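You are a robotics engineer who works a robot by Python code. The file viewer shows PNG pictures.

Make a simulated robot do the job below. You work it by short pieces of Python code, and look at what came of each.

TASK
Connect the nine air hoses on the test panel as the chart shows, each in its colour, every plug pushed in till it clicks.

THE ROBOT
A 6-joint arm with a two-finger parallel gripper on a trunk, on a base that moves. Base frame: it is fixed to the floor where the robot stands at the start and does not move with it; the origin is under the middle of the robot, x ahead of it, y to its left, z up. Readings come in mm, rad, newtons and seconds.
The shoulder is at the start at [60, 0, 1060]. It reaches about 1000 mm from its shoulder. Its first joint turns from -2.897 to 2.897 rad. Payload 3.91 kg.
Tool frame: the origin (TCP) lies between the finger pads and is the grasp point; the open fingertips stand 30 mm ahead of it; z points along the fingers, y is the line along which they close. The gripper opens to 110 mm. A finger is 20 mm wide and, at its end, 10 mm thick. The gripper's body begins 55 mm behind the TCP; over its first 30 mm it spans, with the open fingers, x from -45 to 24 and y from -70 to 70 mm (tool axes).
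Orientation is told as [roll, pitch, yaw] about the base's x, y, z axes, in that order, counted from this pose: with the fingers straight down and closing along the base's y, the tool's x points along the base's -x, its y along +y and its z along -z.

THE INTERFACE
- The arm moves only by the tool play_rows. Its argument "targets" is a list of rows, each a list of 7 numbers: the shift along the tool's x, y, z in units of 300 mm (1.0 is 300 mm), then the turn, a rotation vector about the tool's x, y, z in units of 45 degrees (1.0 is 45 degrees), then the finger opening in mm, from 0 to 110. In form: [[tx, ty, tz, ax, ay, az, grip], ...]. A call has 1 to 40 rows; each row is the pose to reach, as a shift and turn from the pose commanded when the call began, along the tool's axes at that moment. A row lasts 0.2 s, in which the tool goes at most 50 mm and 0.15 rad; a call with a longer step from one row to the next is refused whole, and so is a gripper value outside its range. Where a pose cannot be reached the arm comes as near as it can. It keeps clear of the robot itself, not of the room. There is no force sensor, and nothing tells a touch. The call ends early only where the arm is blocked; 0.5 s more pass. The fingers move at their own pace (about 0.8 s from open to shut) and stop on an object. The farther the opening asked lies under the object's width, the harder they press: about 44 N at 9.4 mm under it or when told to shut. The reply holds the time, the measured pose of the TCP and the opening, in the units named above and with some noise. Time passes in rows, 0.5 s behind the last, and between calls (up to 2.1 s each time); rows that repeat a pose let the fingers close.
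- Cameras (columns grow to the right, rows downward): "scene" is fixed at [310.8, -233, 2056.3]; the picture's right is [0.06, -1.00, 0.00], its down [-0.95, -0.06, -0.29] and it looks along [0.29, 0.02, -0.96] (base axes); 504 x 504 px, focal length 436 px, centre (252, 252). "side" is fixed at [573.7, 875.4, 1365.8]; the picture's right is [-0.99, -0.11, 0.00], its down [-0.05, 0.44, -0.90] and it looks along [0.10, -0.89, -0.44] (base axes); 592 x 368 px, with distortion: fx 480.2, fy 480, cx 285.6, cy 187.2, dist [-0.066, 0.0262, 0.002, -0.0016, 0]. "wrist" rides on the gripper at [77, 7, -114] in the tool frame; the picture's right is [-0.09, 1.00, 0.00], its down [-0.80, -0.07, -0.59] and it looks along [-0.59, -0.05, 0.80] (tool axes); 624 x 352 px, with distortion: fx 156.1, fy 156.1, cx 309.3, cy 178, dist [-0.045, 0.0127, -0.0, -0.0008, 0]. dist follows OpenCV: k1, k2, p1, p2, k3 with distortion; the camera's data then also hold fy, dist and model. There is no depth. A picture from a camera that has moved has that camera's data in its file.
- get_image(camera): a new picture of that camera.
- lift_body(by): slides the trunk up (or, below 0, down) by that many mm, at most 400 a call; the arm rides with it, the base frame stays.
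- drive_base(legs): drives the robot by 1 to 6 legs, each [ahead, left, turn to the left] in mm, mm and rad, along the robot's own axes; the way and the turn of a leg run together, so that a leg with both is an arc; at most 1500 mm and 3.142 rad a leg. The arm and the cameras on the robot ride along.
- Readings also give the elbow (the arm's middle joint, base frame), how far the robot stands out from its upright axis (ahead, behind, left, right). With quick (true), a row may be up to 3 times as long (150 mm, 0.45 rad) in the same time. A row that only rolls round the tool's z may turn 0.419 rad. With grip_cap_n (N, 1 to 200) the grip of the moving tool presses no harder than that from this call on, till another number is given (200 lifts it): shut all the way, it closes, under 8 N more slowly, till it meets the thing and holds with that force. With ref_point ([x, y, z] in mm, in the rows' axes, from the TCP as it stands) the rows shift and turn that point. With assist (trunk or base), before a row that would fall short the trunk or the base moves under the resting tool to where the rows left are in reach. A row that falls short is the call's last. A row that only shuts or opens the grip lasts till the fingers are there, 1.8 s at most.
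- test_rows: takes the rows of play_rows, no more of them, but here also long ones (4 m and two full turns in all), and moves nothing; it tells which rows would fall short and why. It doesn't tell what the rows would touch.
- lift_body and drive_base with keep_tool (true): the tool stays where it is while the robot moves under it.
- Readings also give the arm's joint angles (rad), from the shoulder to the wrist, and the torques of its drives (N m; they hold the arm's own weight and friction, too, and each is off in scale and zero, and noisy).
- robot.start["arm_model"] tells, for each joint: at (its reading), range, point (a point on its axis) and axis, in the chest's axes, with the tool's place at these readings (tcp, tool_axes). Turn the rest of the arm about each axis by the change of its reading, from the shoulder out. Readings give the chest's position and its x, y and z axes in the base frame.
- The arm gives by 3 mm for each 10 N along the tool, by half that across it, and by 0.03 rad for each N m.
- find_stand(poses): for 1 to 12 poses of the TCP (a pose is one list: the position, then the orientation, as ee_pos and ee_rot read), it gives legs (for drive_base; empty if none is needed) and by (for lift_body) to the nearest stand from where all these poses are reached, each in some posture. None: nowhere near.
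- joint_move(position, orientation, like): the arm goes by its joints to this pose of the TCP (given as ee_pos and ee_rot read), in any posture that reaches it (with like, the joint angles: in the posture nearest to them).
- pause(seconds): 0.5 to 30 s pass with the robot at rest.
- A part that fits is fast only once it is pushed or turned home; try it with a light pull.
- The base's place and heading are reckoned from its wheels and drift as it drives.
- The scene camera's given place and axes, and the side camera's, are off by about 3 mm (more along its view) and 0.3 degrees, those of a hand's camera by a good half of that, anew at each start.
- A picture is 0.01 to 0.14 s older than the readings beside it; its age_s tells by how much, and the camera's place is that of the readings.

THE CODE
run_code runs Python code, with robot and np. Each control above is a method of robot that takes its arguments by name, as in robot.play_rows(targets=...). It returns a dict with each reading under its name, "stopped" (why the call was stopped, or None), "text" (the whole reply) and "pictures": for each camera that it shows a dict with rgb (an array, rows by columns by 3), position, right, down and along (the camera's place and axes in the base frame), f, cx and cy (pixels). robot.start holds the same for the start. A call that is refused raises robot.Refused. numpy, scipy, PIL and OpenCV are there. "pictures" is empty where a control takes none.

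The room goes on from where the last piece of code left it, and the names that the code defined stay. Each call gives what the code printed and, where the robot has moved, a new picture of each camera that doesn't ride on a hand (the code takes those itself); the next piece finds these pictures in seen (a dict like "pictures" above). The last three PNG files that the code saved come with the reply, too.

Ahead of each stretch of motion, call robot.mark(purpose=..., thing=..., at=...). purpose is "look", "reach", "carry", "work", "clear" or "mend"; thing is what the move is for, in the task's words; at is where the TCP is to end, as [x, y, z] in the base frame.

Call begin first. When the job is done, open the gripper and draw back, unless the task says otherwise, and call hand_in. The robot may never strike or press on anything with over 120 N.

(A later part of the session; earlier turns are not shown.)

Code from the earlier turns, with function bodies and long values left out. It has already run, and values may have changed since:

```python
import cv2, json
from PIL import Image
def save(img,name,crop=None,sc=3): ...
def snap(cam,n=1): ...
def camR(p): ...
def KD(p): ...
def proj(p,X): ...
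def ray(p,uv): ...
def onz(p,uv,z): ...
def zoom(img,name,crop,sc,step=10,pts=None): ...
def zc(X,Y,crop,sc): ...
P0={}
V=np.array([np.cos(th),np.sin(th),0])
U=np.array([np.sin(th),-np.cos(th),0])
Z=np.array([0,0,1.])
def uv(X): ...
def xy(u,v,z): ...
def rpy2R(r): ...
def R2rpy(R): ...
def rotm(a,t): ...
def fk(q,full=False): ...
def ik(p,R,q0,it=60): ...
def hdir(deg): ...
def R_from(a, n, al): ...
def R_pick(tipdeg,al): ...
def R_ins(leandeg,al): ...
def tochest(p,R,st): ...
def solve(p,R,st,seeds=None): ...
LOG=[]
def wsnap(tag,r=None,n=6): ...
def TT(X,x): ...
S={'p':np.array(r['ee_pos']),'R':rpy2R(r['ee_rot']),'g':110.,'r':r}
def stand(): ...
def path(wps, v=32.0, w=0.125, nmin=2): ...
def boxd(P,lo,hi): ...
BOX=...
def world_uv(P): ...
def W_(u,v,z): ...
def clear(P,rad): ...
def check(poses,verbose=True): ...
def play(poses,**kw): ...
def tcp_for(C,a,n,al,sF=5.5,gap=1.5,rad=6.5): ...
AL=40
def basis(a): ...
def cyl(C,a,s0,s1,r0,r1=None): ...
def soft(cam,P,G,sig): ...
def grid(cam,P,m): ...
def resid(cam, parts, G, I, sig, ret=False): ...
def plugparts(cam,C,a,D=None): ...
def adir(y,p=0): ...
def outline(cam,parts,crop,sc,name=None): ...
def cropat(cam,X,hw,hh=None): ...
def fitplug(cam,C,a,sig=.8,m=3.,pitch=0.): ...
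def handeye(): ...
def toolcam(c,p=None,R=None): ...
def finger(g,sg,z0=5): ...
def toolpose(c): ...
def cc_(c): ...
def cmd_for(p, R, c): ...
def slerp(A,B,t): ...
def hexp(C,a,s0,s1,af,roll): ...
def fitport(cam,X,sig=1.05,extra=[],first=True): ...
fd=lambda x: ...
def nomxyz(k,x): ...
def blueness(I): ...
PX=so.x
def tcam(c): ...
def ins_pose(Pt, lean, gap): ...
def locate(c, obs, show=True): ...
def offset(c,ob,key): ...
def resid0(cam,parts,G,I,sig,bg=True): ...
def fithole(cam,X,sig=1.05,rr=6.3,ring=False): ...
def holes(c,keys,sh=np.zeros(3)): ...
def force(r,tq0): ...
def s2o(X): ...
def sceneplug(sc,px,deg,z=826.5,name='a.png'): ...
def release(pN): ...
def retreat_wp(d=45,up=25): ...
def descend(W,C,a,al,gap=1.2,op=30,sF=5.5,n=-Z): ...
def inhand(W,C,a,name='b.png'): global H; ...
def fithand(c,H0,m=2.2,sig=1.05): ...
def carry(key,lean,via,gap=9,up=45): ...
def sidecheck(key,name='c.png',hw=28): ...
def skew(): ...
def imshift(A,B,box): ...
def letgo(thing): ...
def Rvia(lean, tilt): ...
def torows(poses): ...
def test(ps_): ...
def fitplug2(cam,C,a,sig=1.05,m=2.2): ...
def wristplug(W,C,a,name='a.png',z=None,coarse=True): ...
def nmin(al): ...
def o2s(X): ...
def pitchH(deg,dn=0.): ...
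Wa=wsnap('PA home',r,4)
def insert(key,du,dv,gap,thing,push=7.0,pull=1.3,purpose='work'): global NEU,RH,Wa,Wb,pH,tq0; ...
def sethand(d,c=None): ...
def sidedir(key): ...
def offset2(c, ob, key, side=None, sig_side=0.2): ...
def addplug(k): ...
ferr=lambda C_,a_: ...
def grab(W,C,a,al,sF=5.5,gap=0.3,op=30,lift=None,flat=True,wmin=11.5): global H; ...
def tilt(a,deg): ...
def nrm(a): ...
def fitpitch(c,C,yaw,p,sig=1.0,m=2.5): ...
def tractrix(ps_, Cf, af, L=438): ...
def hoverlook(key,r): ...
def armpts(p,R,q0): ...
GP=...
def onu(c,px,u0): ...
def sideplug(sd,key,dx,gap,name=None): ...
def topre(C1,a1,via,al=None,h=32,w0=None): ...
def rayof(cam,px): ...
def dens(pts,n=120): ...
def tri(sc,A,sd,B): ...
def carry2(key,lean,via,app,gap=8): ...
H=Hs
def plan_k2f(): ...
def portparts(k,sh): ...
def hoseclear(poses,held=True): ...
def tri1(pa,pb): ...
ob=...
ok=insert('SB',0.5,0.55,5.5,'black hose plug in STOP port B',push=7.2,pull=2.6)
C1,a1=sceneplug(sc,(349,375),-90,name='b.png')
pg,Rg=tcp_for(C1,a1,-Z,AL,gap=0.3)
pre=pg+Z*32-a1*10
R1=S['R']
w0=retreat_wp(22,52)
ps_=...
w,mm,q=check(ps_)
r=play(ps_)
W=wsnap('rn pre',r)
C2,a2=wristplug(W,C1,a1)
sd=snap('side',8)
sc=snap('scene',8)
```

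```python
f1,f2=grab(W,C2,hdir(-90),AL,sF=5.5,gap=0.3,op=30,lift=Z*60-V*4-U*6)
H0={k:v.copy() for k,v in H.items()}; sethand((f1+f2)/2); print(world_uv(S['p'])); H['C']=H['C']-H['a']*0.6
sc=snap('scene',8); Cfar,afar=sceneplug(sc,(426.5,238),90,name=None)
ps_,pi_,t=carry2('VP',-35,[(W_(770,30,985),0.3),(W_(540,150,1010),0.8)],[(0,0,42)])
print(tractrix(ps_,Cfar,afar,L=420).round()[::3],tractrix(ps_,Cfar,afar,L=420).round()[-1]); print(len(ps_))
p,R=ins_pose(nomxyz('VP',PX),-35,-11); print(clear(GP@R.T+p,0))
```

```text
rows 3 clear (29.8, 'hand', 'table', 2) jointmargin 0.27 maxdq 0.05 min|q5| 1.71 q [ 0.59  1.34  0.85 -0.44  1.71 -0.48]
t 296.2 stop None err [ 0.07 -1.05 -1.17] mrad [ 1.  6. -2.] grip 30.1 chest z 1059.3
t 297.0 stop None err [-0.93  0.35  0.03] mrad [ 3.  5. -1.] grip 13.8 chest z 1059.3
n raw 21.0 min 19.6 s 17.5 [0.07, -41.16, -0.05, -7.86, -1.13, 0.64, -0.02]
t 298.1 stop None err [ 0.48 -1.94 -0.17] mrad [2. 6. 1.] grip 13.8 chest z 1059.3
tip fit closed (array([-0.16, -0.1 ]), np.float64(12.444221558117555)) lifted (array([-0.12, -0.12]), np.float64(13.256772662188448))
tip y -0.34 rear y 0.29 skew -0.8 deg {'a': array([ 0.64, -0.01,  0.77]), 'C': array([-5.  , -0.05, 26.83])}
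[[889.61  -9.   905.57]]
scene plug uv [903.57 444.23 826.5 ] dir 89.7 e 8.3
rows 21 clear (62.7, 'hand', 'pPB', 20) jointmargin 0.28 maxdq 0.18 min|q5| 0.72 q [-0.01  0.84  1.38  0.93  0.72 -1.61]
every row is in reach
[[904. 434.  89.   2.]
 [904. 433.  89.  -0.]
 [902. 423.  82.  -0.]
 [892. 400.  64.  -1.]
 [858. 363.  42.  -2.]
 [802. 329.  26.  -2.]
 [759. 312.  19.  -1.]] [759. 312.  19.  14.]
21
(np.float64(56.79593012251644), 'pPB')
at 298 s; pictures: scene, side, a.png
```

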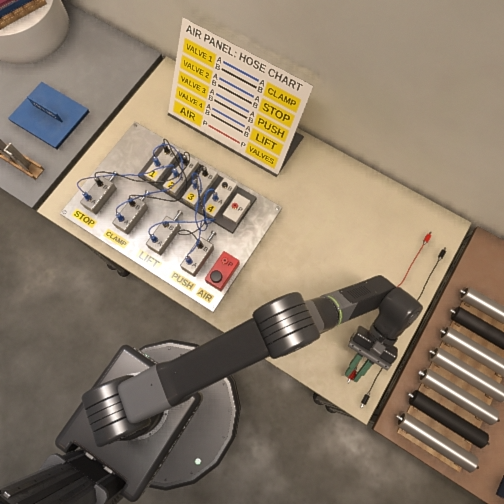

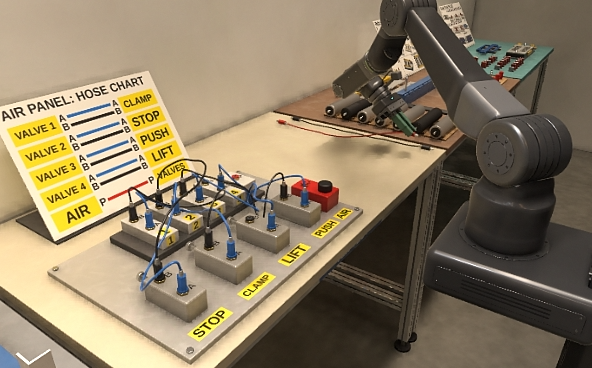

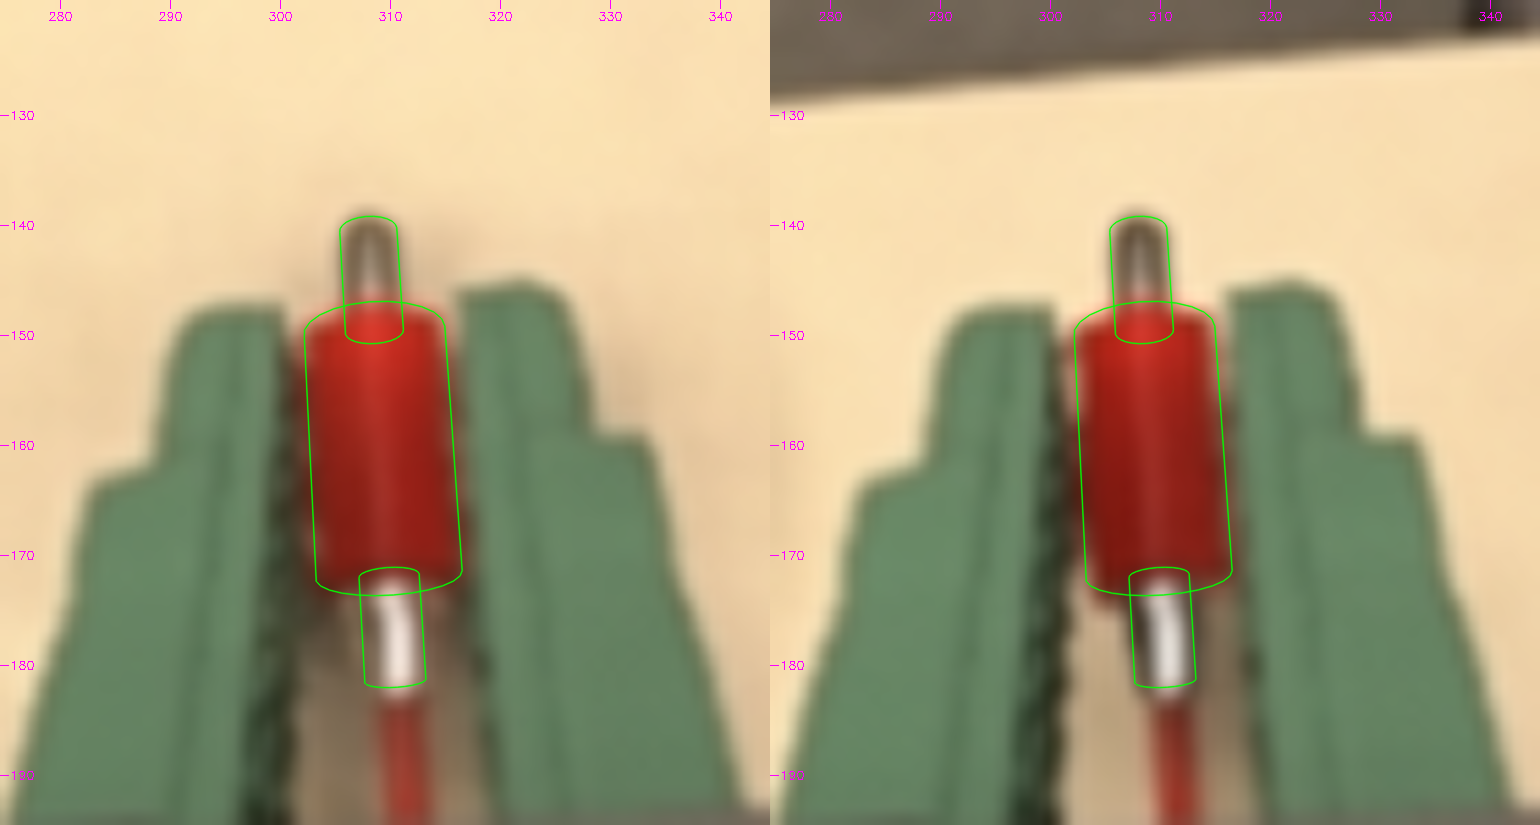

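```python
assert 'every row' in t
robot.mark(purpose='carry',thing='red hose plug to VALVES port P',at=pi_.round().tolist())
r=play(ps_); W,sd=hoverlook('VP',r); sc=snap('scene',8); zoom(sc['rgb'],'a.png',(190,140,420,320),6);
```

```text
t 303.3 stop None err [ 0.48 -0.04 -0.83] mrad [5. 3. 3.] grip 13.8 chest z 1059.9
at 303 s; pictures: scene, side, b.png, c.png, a.png
```

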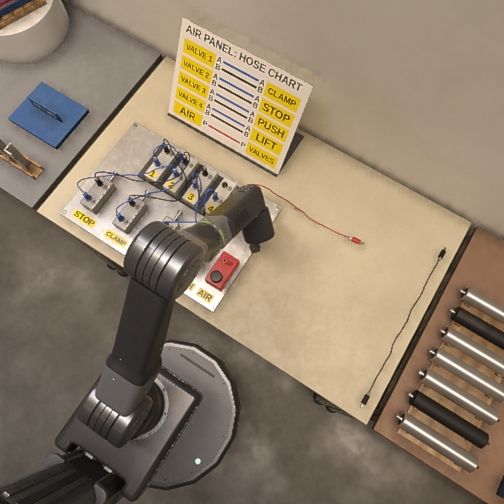

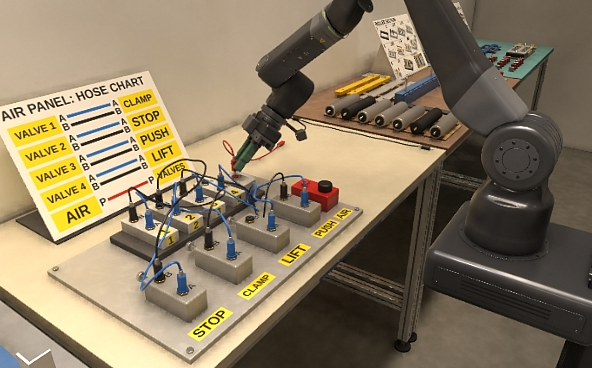

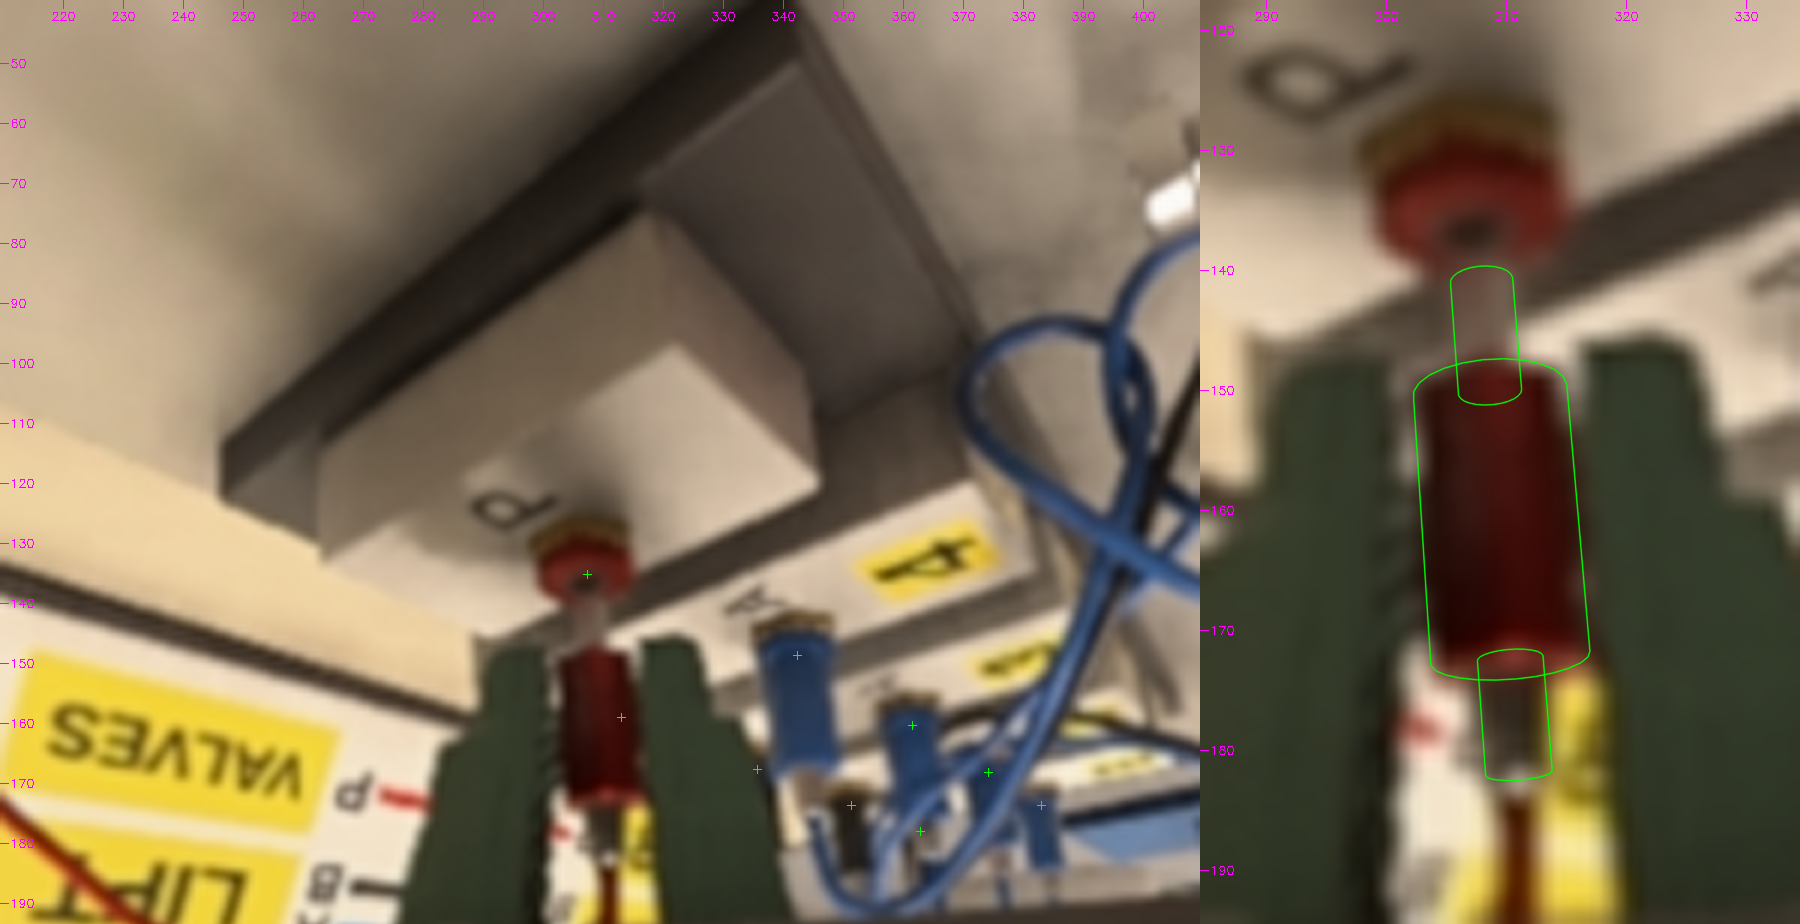

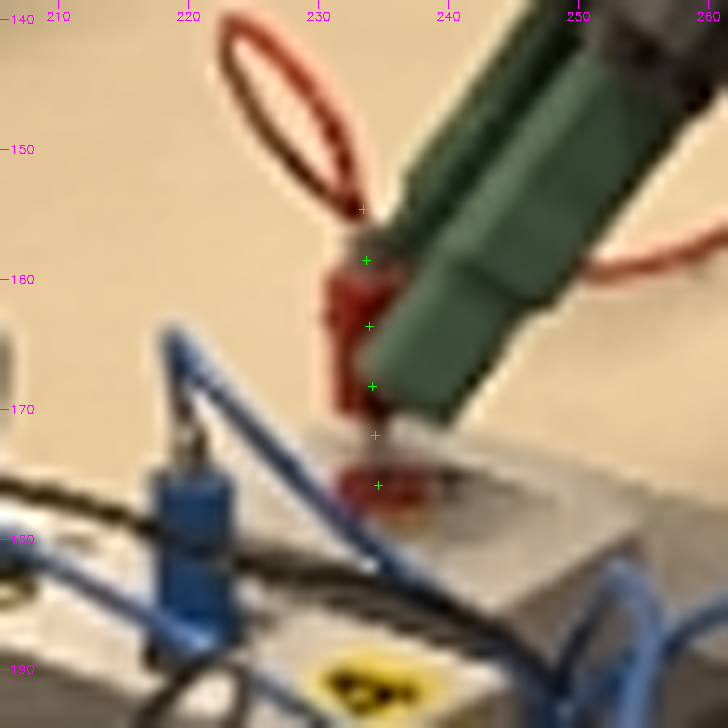

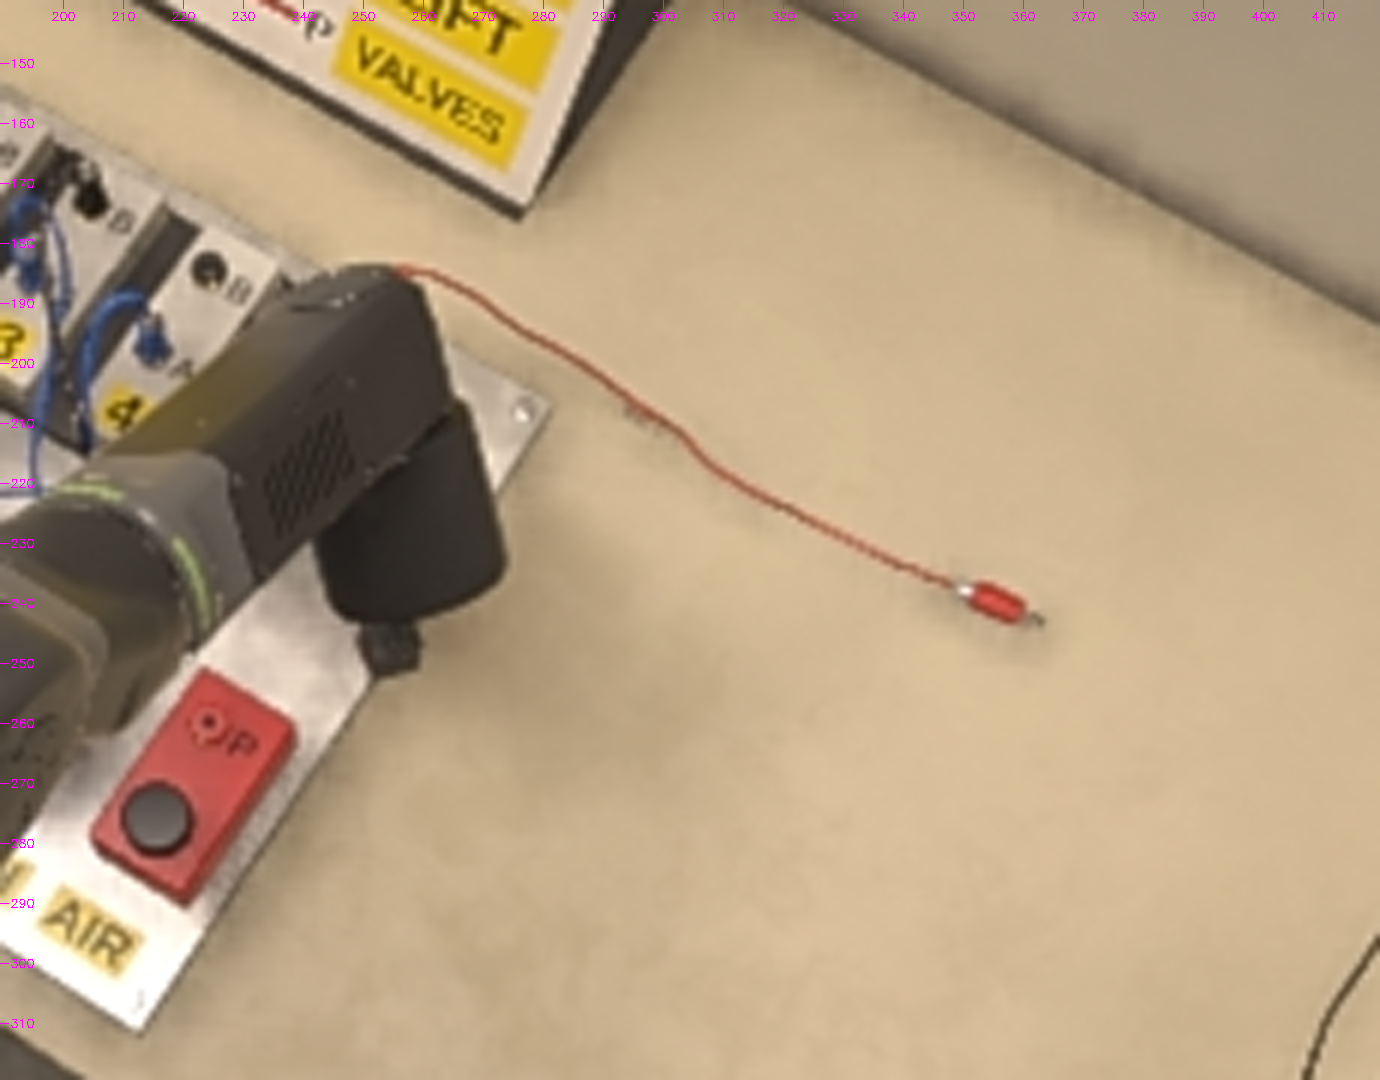

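```python
ob={'VP':((307.2,136.8),.3),'4A':((342.0,149.3),.7),'3A':((361.0,161.0),.9)}
d=offset2(W,ob,'VP'); d=offset2(W,ob,'VP',side=0.25,sig_side=.25)
sd=snap('side',16); X=P0['VP']
Image.fromarray(np.hstack([zoom(sd['rgb'],None,cropat(sd,X+Z*22,11,20),22),sideplug(sd,'VP',0.,6),sideplug(sd,'VP',.4,6)])).save('a.png')
```

```text
x [ 0.19 -0.29  1.66  0.83 -0.04  0.3   0.  ] res [-0.2 -0.4  0.2  0.7  0.5  0.4] 0.0
port - tip: u 1.65 v -0.62 z -4.17  side px 0.65
x [ 0.67 -0.09  1.39  0.75 -0.01  0.15 -0.33] res [-0.1 -0.3  0.1  0.7  0.4  0.4] 0.3
port - tip: u 1.00 v -0.14 z -4.58  side px 0.32
at 303 s; pictures: a.png
```

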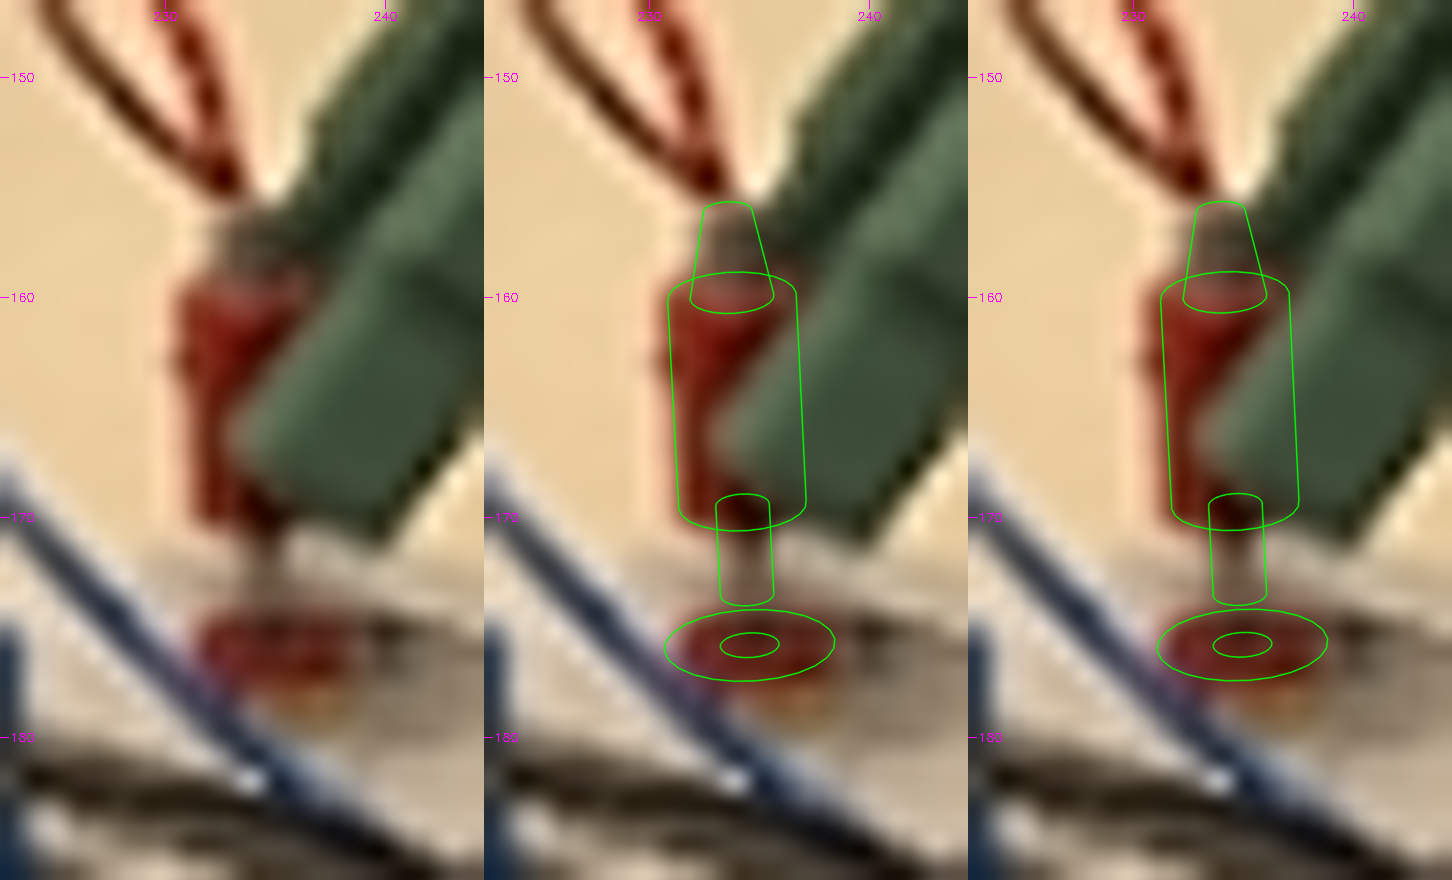

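```python
ok=insert('VP',1.1,-0.2,4.5,'red hose plug in VALVES port P',push=7.3,pull=2.6); print(ok)
sc=snap('scene',8); C1,a1=sceneplug(sc,(355.5,240),5,name='b.png'); print(world_uv(C1)); d0=np.degrees(np.arctan2(a1@V,a1@U))
```

```text
t 304.2 stop None err [-0.21  0.03  0.37] mrad [7. 0. 5.] grip 13.8 chest z 1060.0
entering 6.0 N give 1.2
t 305.0 stop None err [ 0.49 -0.27  6.47] mrad [ 7. -9.  5.] grip 13.8 chest z 1060.1
push 22.7 N give 7.3 [2.13, -18.83, -0.05, -1.86, -1.57, -0.73, -0.04]
t 305.7 stop None err [ 1.79 -0.37 -2.13] mrad [2. 8. 1.] grip 13.7 chest z 1058.9
pull -9.2 N give -1.3 [1.02, -38.96, -0.08, -9.28, 0.0, 0.15, -0.04] port shift px (-0.25, -0.12, 0.99)
True
scene plug uv [726.93 325.91 826.5 ] dir 6.6 e 10.3
[[726.58 329.66 824.5 ]]
at 306 s; pictures: scene, side, a.png, c.png, b.png
```

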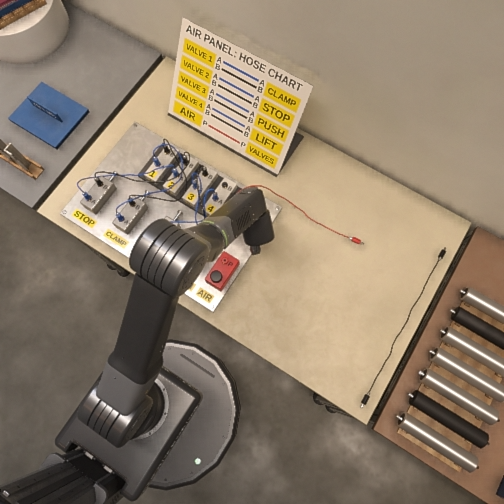

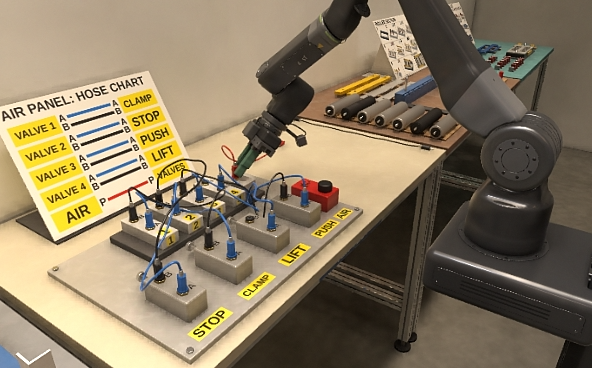

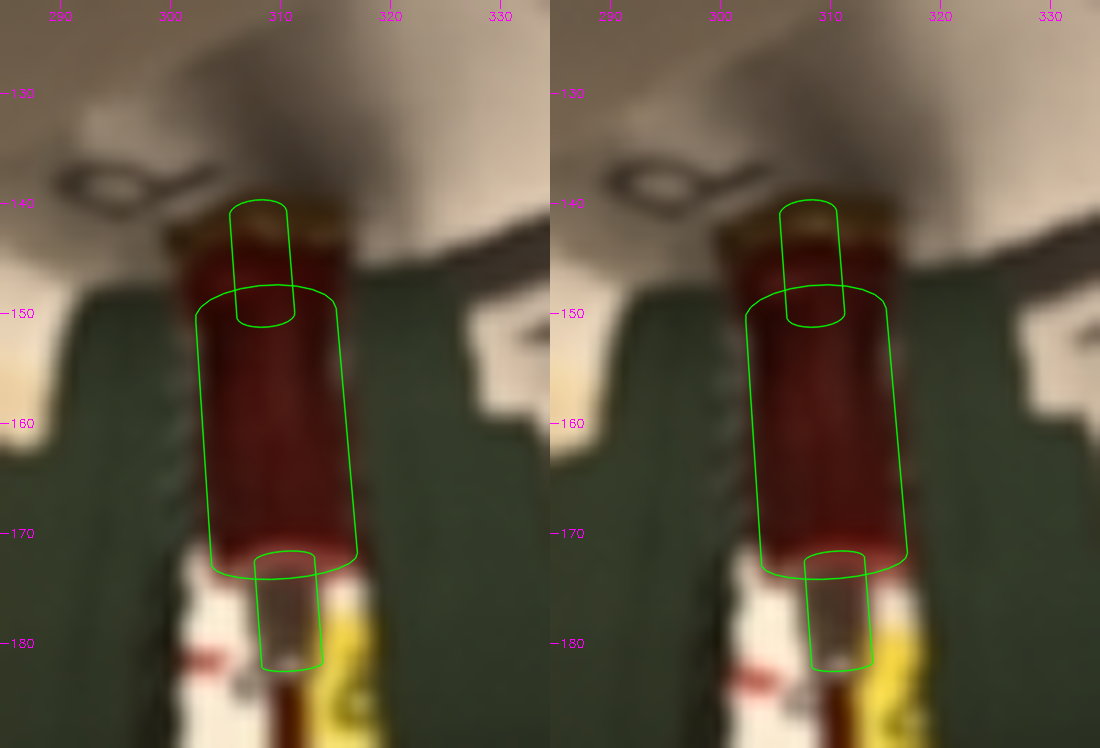

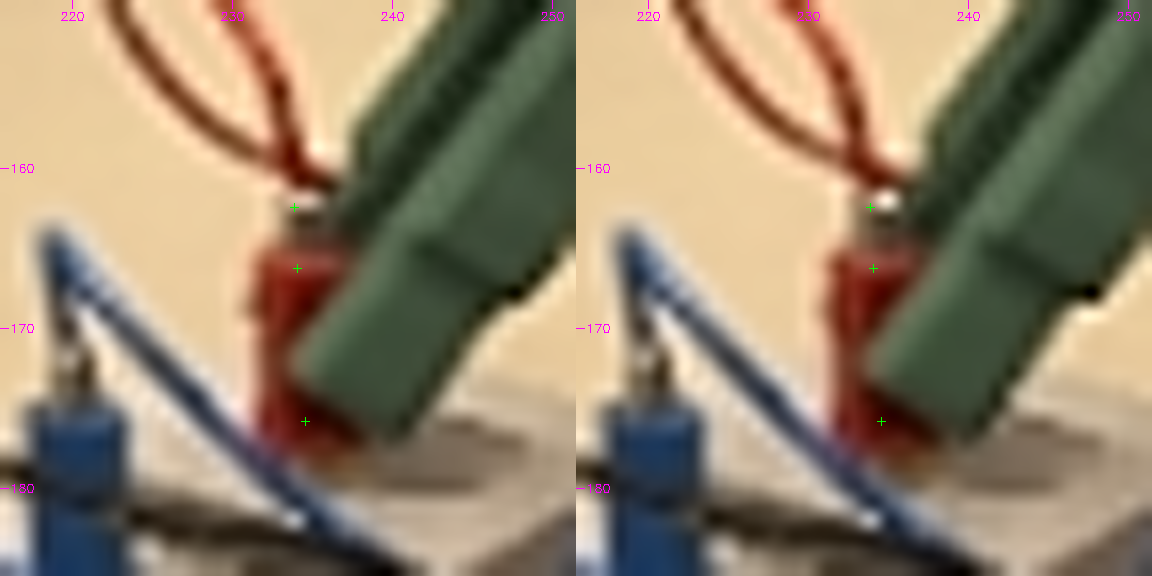

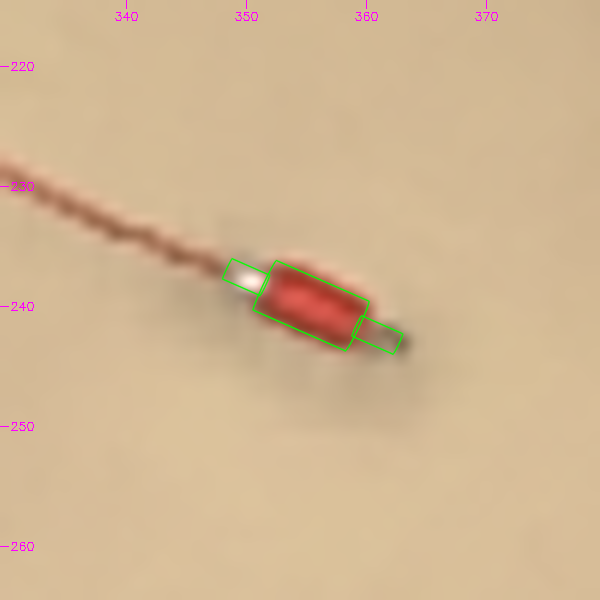

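```python
addplug('VP')
letgo('red hose plug in VALVES port P')
ps_,pg,ok=topre(C1,a1,[(W_(560,245,1010),0.5)],w0=retreat_wp(40,30),h=34); assert ok
robot.mark(purpose='reach',thing='second plug of the red hose',at=pg.round().tolist())
r=play(ps_); W=wsnap('rf pre',r); C2,a2=wristplug(W,C1,a1)
```

```text
t 306.6 stop None err [ 0.99 -0.17 -0.43] mrad [ 4. -1.  2.] grip 31.8 chest z 1059.7
rows 19 clear (62.1, 'hand', 'pPB', 0) jointmargin 0.75 maxdq 0.18 min|q5| 0.72 q [ 0.07  1.31  0.88 -1.04  1.06 -1.16]
every row is in reach
t 310.9 stop None err [-0.79 -0.24 -2.54] mrad [-2.  4. -2.] grip 29.7 chest z 1059.7
wrist plug [728.45 331.59 824.4 ] moved [ 0.8  -2.56  0.  ] dir 8.1 (was 6.8) e 13.4
cam-cmd [-0.32 -2.22 -0.92] ee-cmd [-0.79 -0.24 -2.54]
at 311 s; pictures: scene, side, a.png
```

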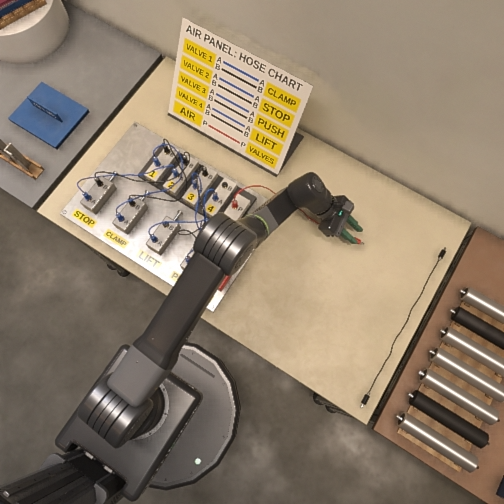

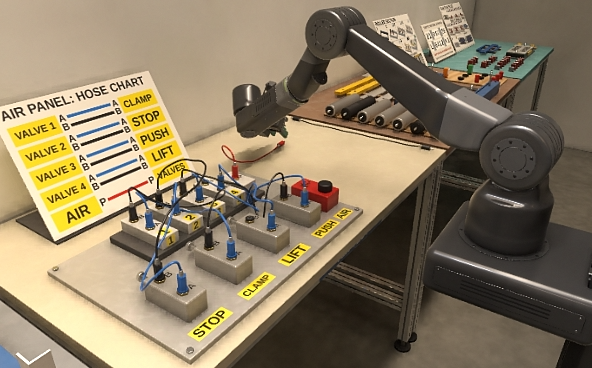

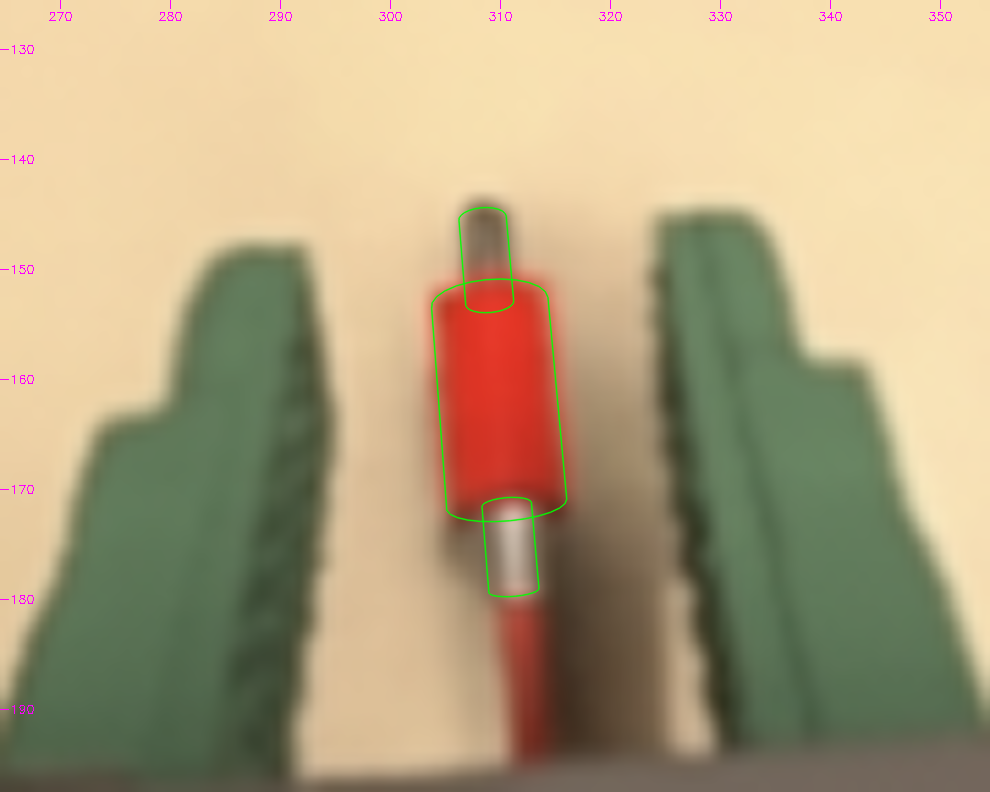

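```python
f1,f2=grab(W,C2,hdir(7.5),AL,sF=5.2,gap=0.3,op=30,lift=Z*65-a2*18-V*8)
H0={k:v.copy() for k,v in H.items()}; sethand((f1+f2)/2); print(world_uv(S['p'])); H['C']=H['C']-H['a']*0.6
ps_,pi_,t=carry2('AP',-5,[(W_(630,215,1000),0.4),(W_(505,90,1005),0.88)],[(0,0,42)])
top=W_(373,212,945); print([int(np.linalg.norm(p+R@(H['C']-H['a']*22)-top)) for p,R,g in ps_])
p,R=ins_pose(nomxyz('AP',PX),-5,-11); print(clear(GP@R.T+p,0))
FO=np.array([[x,y,z] for x in(-10,10) for y in(-33,33) for z in np.linspace(0,-55,6)]+[[x,y,z] for x in(-10,10) for y in(-26,26) for z in np.linspace(30,0,6)]); print('open fingers to knob',boxd(world_uv(FO@R.T+p),*BOX['knob']).min())
```

```text
rows 3 clear (30.6, 'hand', 'table', 2) jointmargin 0.69 maxdq 0.03 min|q5| 1.02 q [ 0.09  1.37  0.86 -1.07  1.02 -1.13]
t 311.9 stop None err [-0.36 -1.99 -1.46] mrad [-0.  1.  1.] grip 29.9 chest z 1059.7
t 312.4 stop None err [-0.56 -1.69 -1.46] mrad [-0.  1.  1.] grip 13.9 chest z 1060.3
n raw 20.8 min 19.6 s 17.8 [0.34, -42.74, -0.04, -8.5, -0.91, 0.31, -0.04]
t 313.9 stop None err [ 1.07 -1.68 -0.26] mrad [0. 2. 2.] grip 13.9 chest z 1060.3
tip fit closed (array([ 0.66, -0.24]), np.float64(7.715379827605381)) lifted (array([ 0.59, -0.25]), np.float64(8.871030168145756))
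tip y 0.42 rear y -0.63 skew 1.4 deg {'a': array([0.64, 0.02, 0.77]), 'C': array([-4.63, -0.06, 26.81])}
[[690.86 318.05 911.36]]
rows 16 clear (77.2, 'hand', 'knob', 15) jointmargin 0.78 maxdq 0.16 min|q5| 1.02 q [ 0.2   0.75  1.61  0.84  1.04 -2.22]
every row is in reach
[322, 304, 286, 269, 252, 235, 218, 202, 189, 180, 175, 173, 172, 170, 168, 169]
(np.float64(63.4436843040282), 'knob')
open fingers to knob 12.238736080575658
at 314 s; pictures: scene, side, a.png
```

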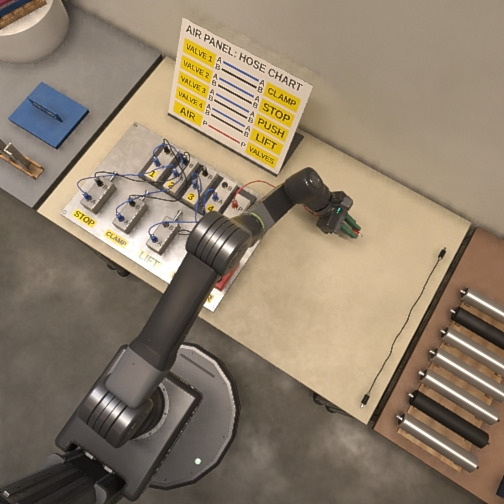

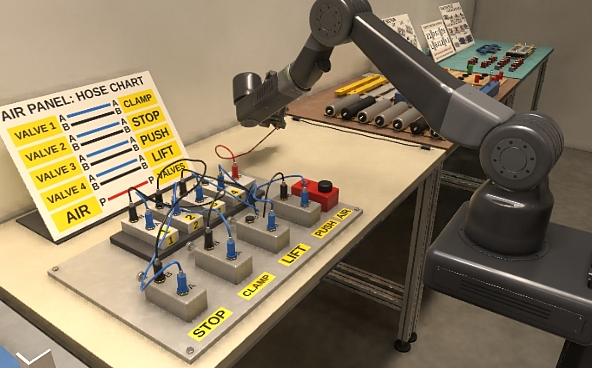

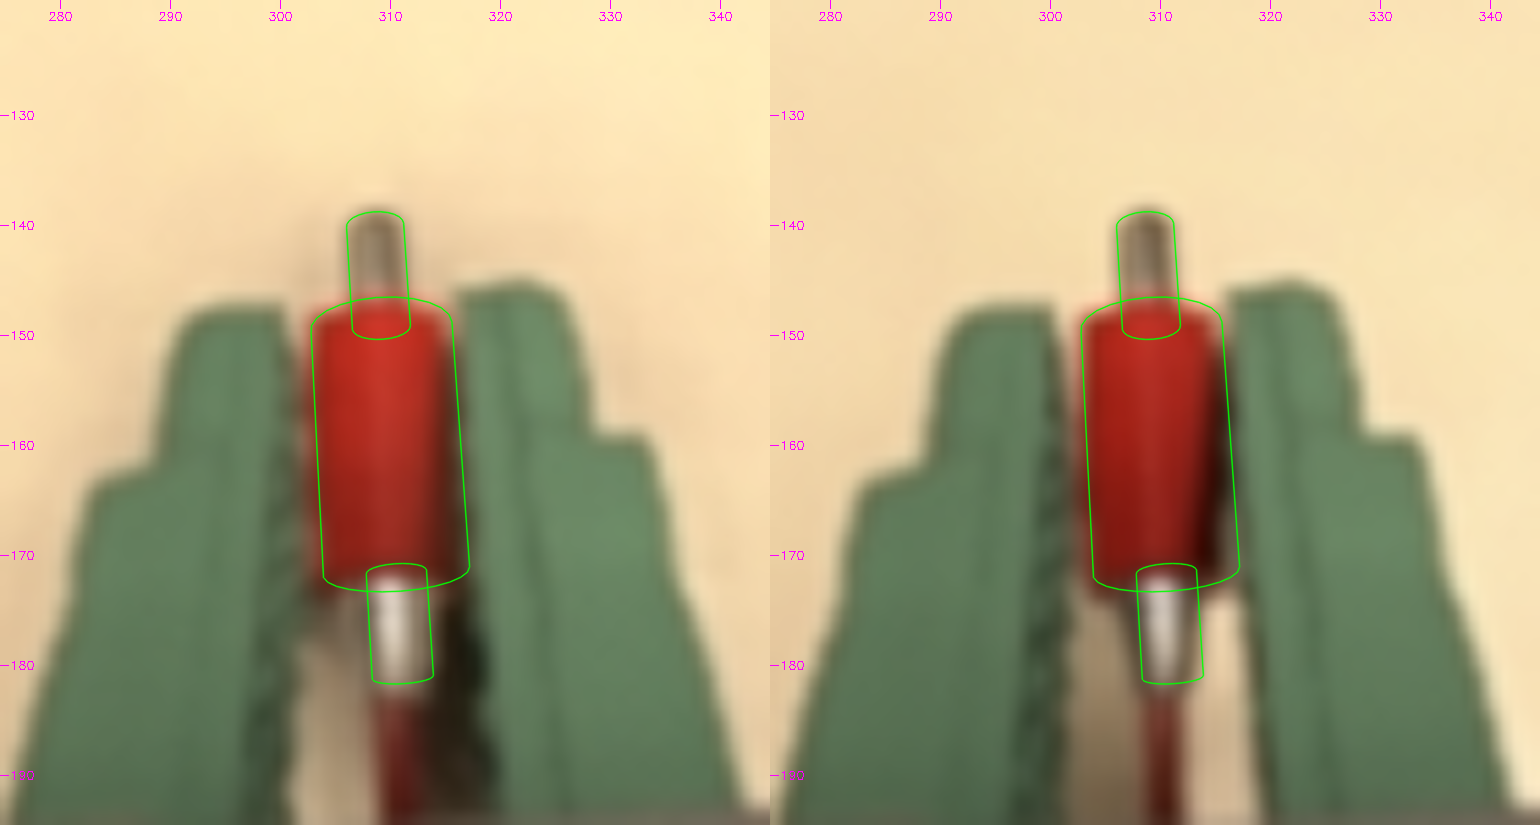

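```python
ps_,pi_,t=carry2('AP',2,[(W_(635,205,1010),0.4),(W_(505,85,1010),0.88)],[(0,0,42)]); assert 'every row' in t
robot.mark(purpose='carry',thing='red hose plug to AIR port P',at=pi_.round().tolist())
r=play(ps_); W,sd=hoverlook('AP',r); zoom(sd['rgb'],'a.png',(180,90,380,240),6);
```

```text
rows 17 clear (82.6, 'hand', 'knob', 16) jointmargin 0.74 maxdq 0.15 min|q5| 1.02 q [ 0.19  0.78  1.56  0.78  1.11 -2.27]
every row is in reach
t 317.6 stop None err [-0.3  -0.08 -0.59] mrad [3. 4. 2.] grip 13.8 chest z 1060.6
at 318 s; pictures: scene, side, b.png, c.png, a.png
```

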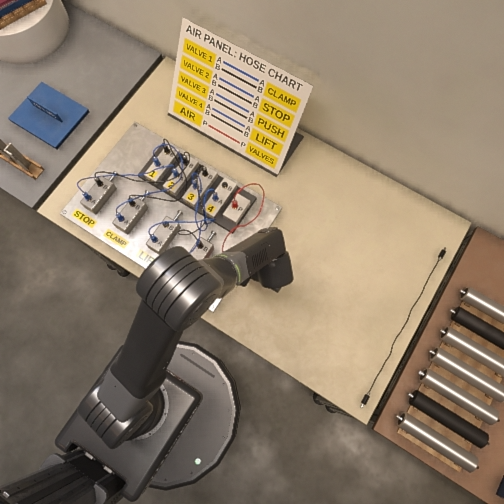

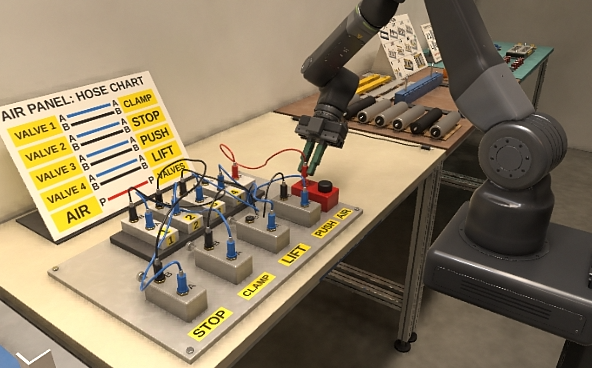

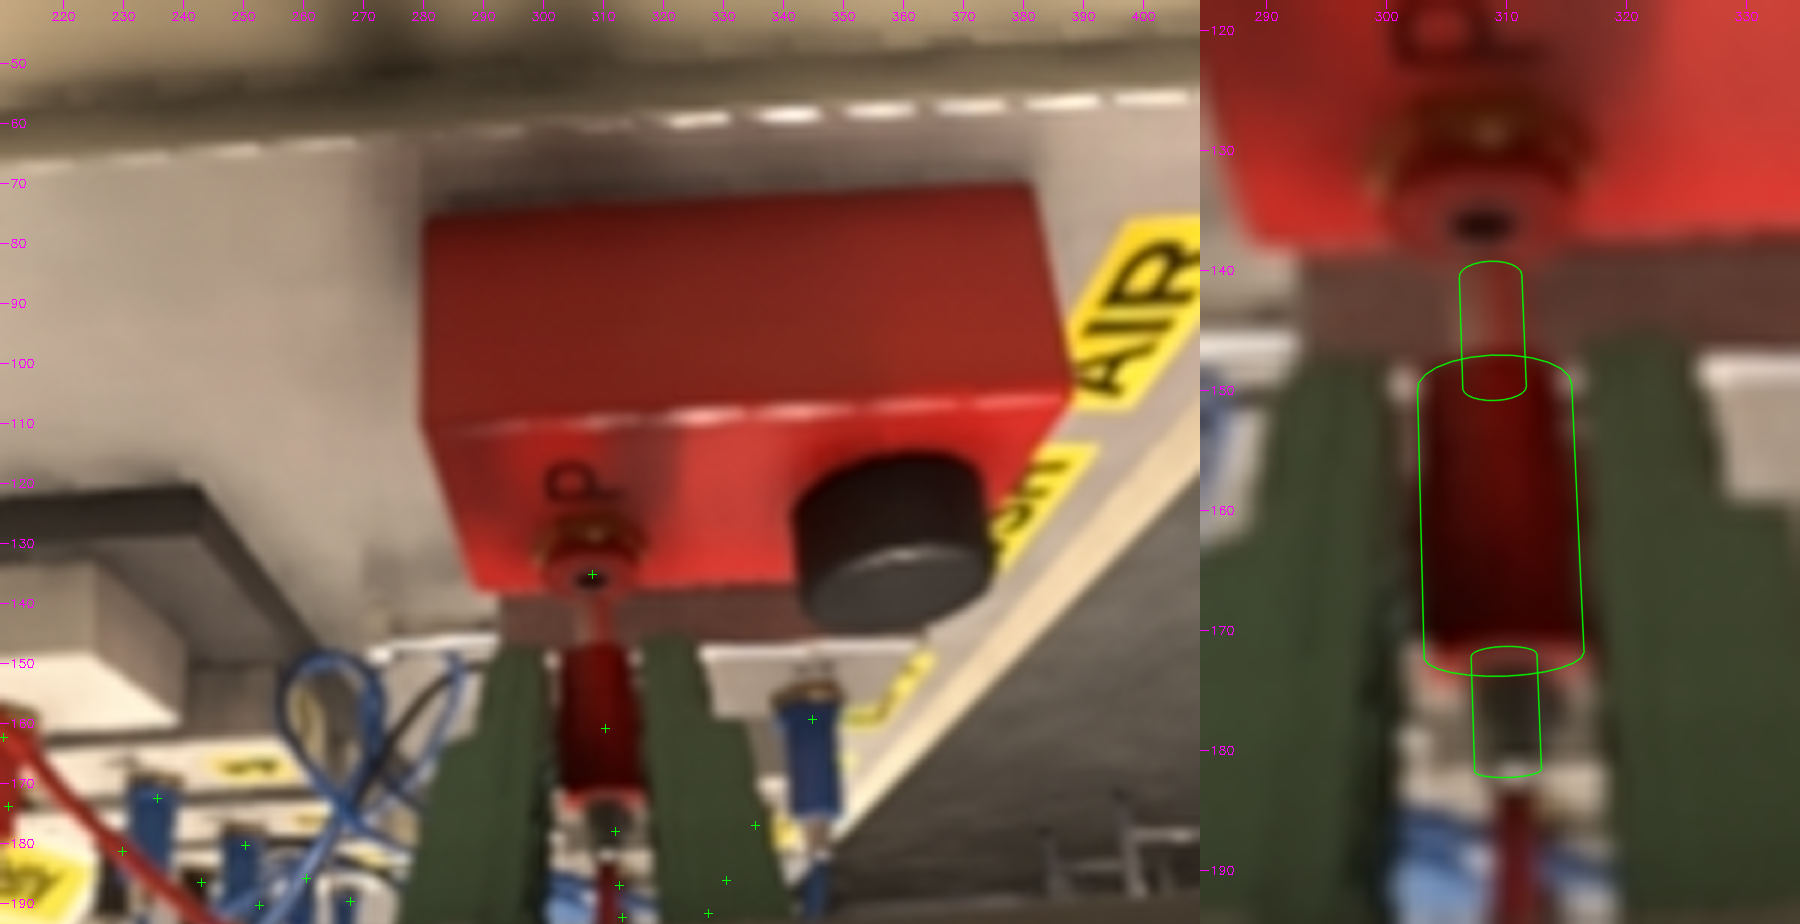

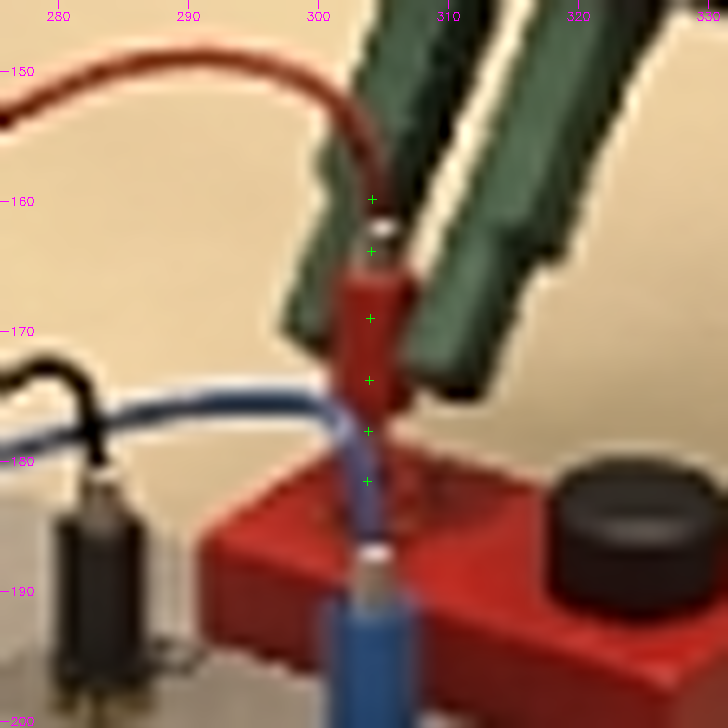

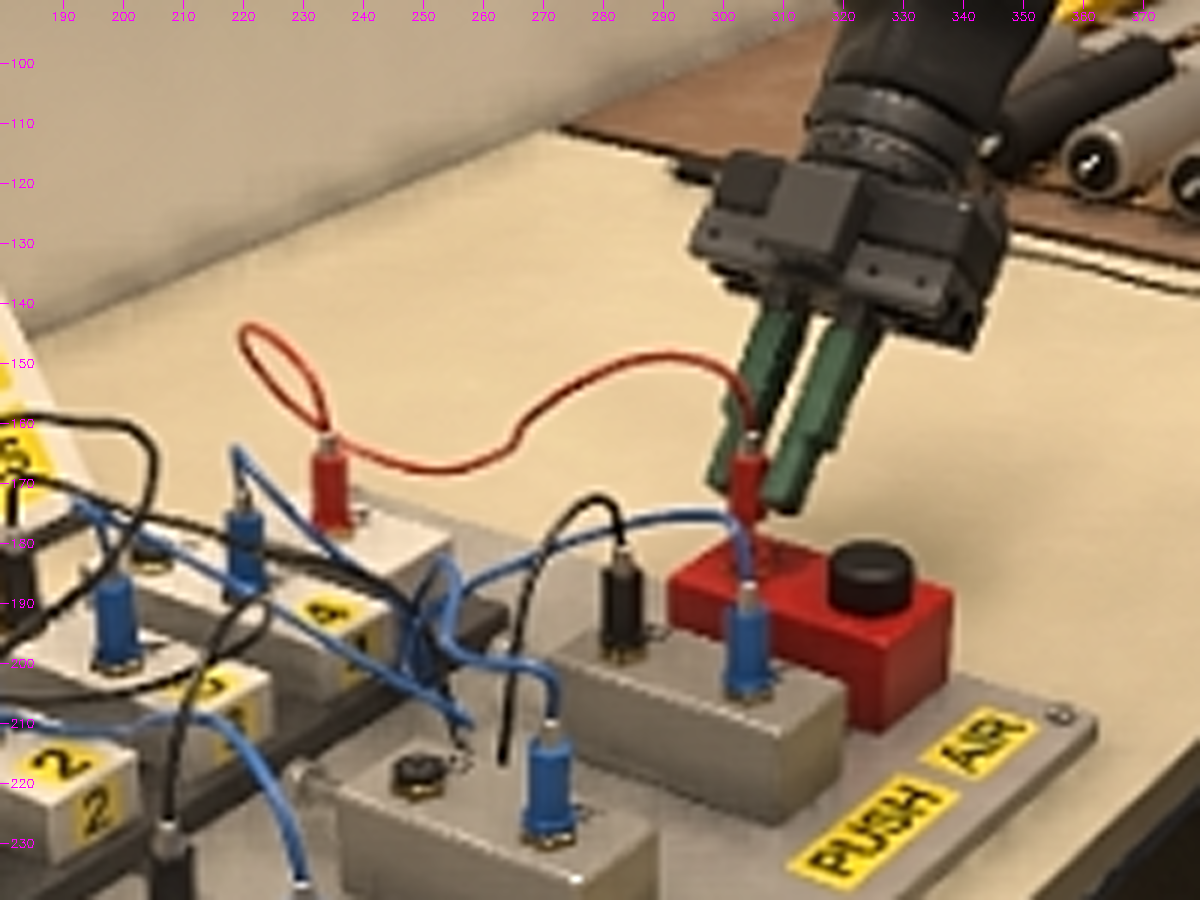

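```python
ob={'AP':((307.9,136.3),.25),'PA':((344.5,159.7),.7),'4A':((235.3,173.0),.9)}
H['C']=H['C']+np.array([0,-.15,0])
d=offset2(W,ob,'AP'); d=offset2(W,ob,'AP',side=0.1,sig_side=.35)
```

```text
x [ 0.04 -0.49  1.46  0.72 -0.13  0.65  0.  ] res [-0.  -0.1  0.3  0.5  0.1  0.2] 0.0
port - tip: u 0.29 v 0.55 z -4.92  side px -0.13
x [-0.1  -0.7   1.59  0.76 -0.16  0.62  0.17] res [ 0.  -0.2  0.4  0.5  0.   0.3] -0.4
port - tip: u 0.70 v 0.52 z -4.71  side px -0.02
at 318 s; pictures: none, as the robot has not moved
```

```python
ok=insert('AP',0.4,0.5,4.7,'red hose plug in AIR port P',push=7.3,pull=2.3); print(ok)
Image.fromarray(np.hstack([zoom(cv2.convertScaleAbs(l['rgb'],alpha=2.0),None,(280,118,340,190),11) for l in(Wa,LOG[-1])])).save('a.png')
sc=snap('scene',8); C1,a1=sceneplug(sc,(365.5,399),-88,name='b.png'); Cfar,afar=sceneplug(sc,(442,253),90,name='c.png')
```

```text
t 318.7 stop None err [-1.14  0.21  0.51] mrad [9. 3. 3.] grip 13.9 chest z 1060.6
entering 4.6 N give 1.1
t 319.5 stop None err [-1.34  0.51  7.61] mrad [19. -3.  3.] grip 13.9 chest z 1060.2
push 30.7 N give 8.2 [2.39, -15.47, -0.03, -3.79, -2.44, -2.4, -0.27]
t 320.1 stop None err [-1.04  0.91 -2.51] mrad [6. 6. 0.] grip 13.9 chest z 1059.4
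pull -12.2 N give -1.9 [1.5, -34.27, -0.03, -9.39, -0.22, 0.24, -0.05] port shift px (-0.38, -0.12, 0.97)
True
scene plug uv [961.3 -56.3 826.5] dir -90.2 e 10.5
scene plug uv [961.64 423.04 826.5 ] dir 89.9 e 7.4
at 320 s; pictures: scene, side, a.png, b.png, c.png
```

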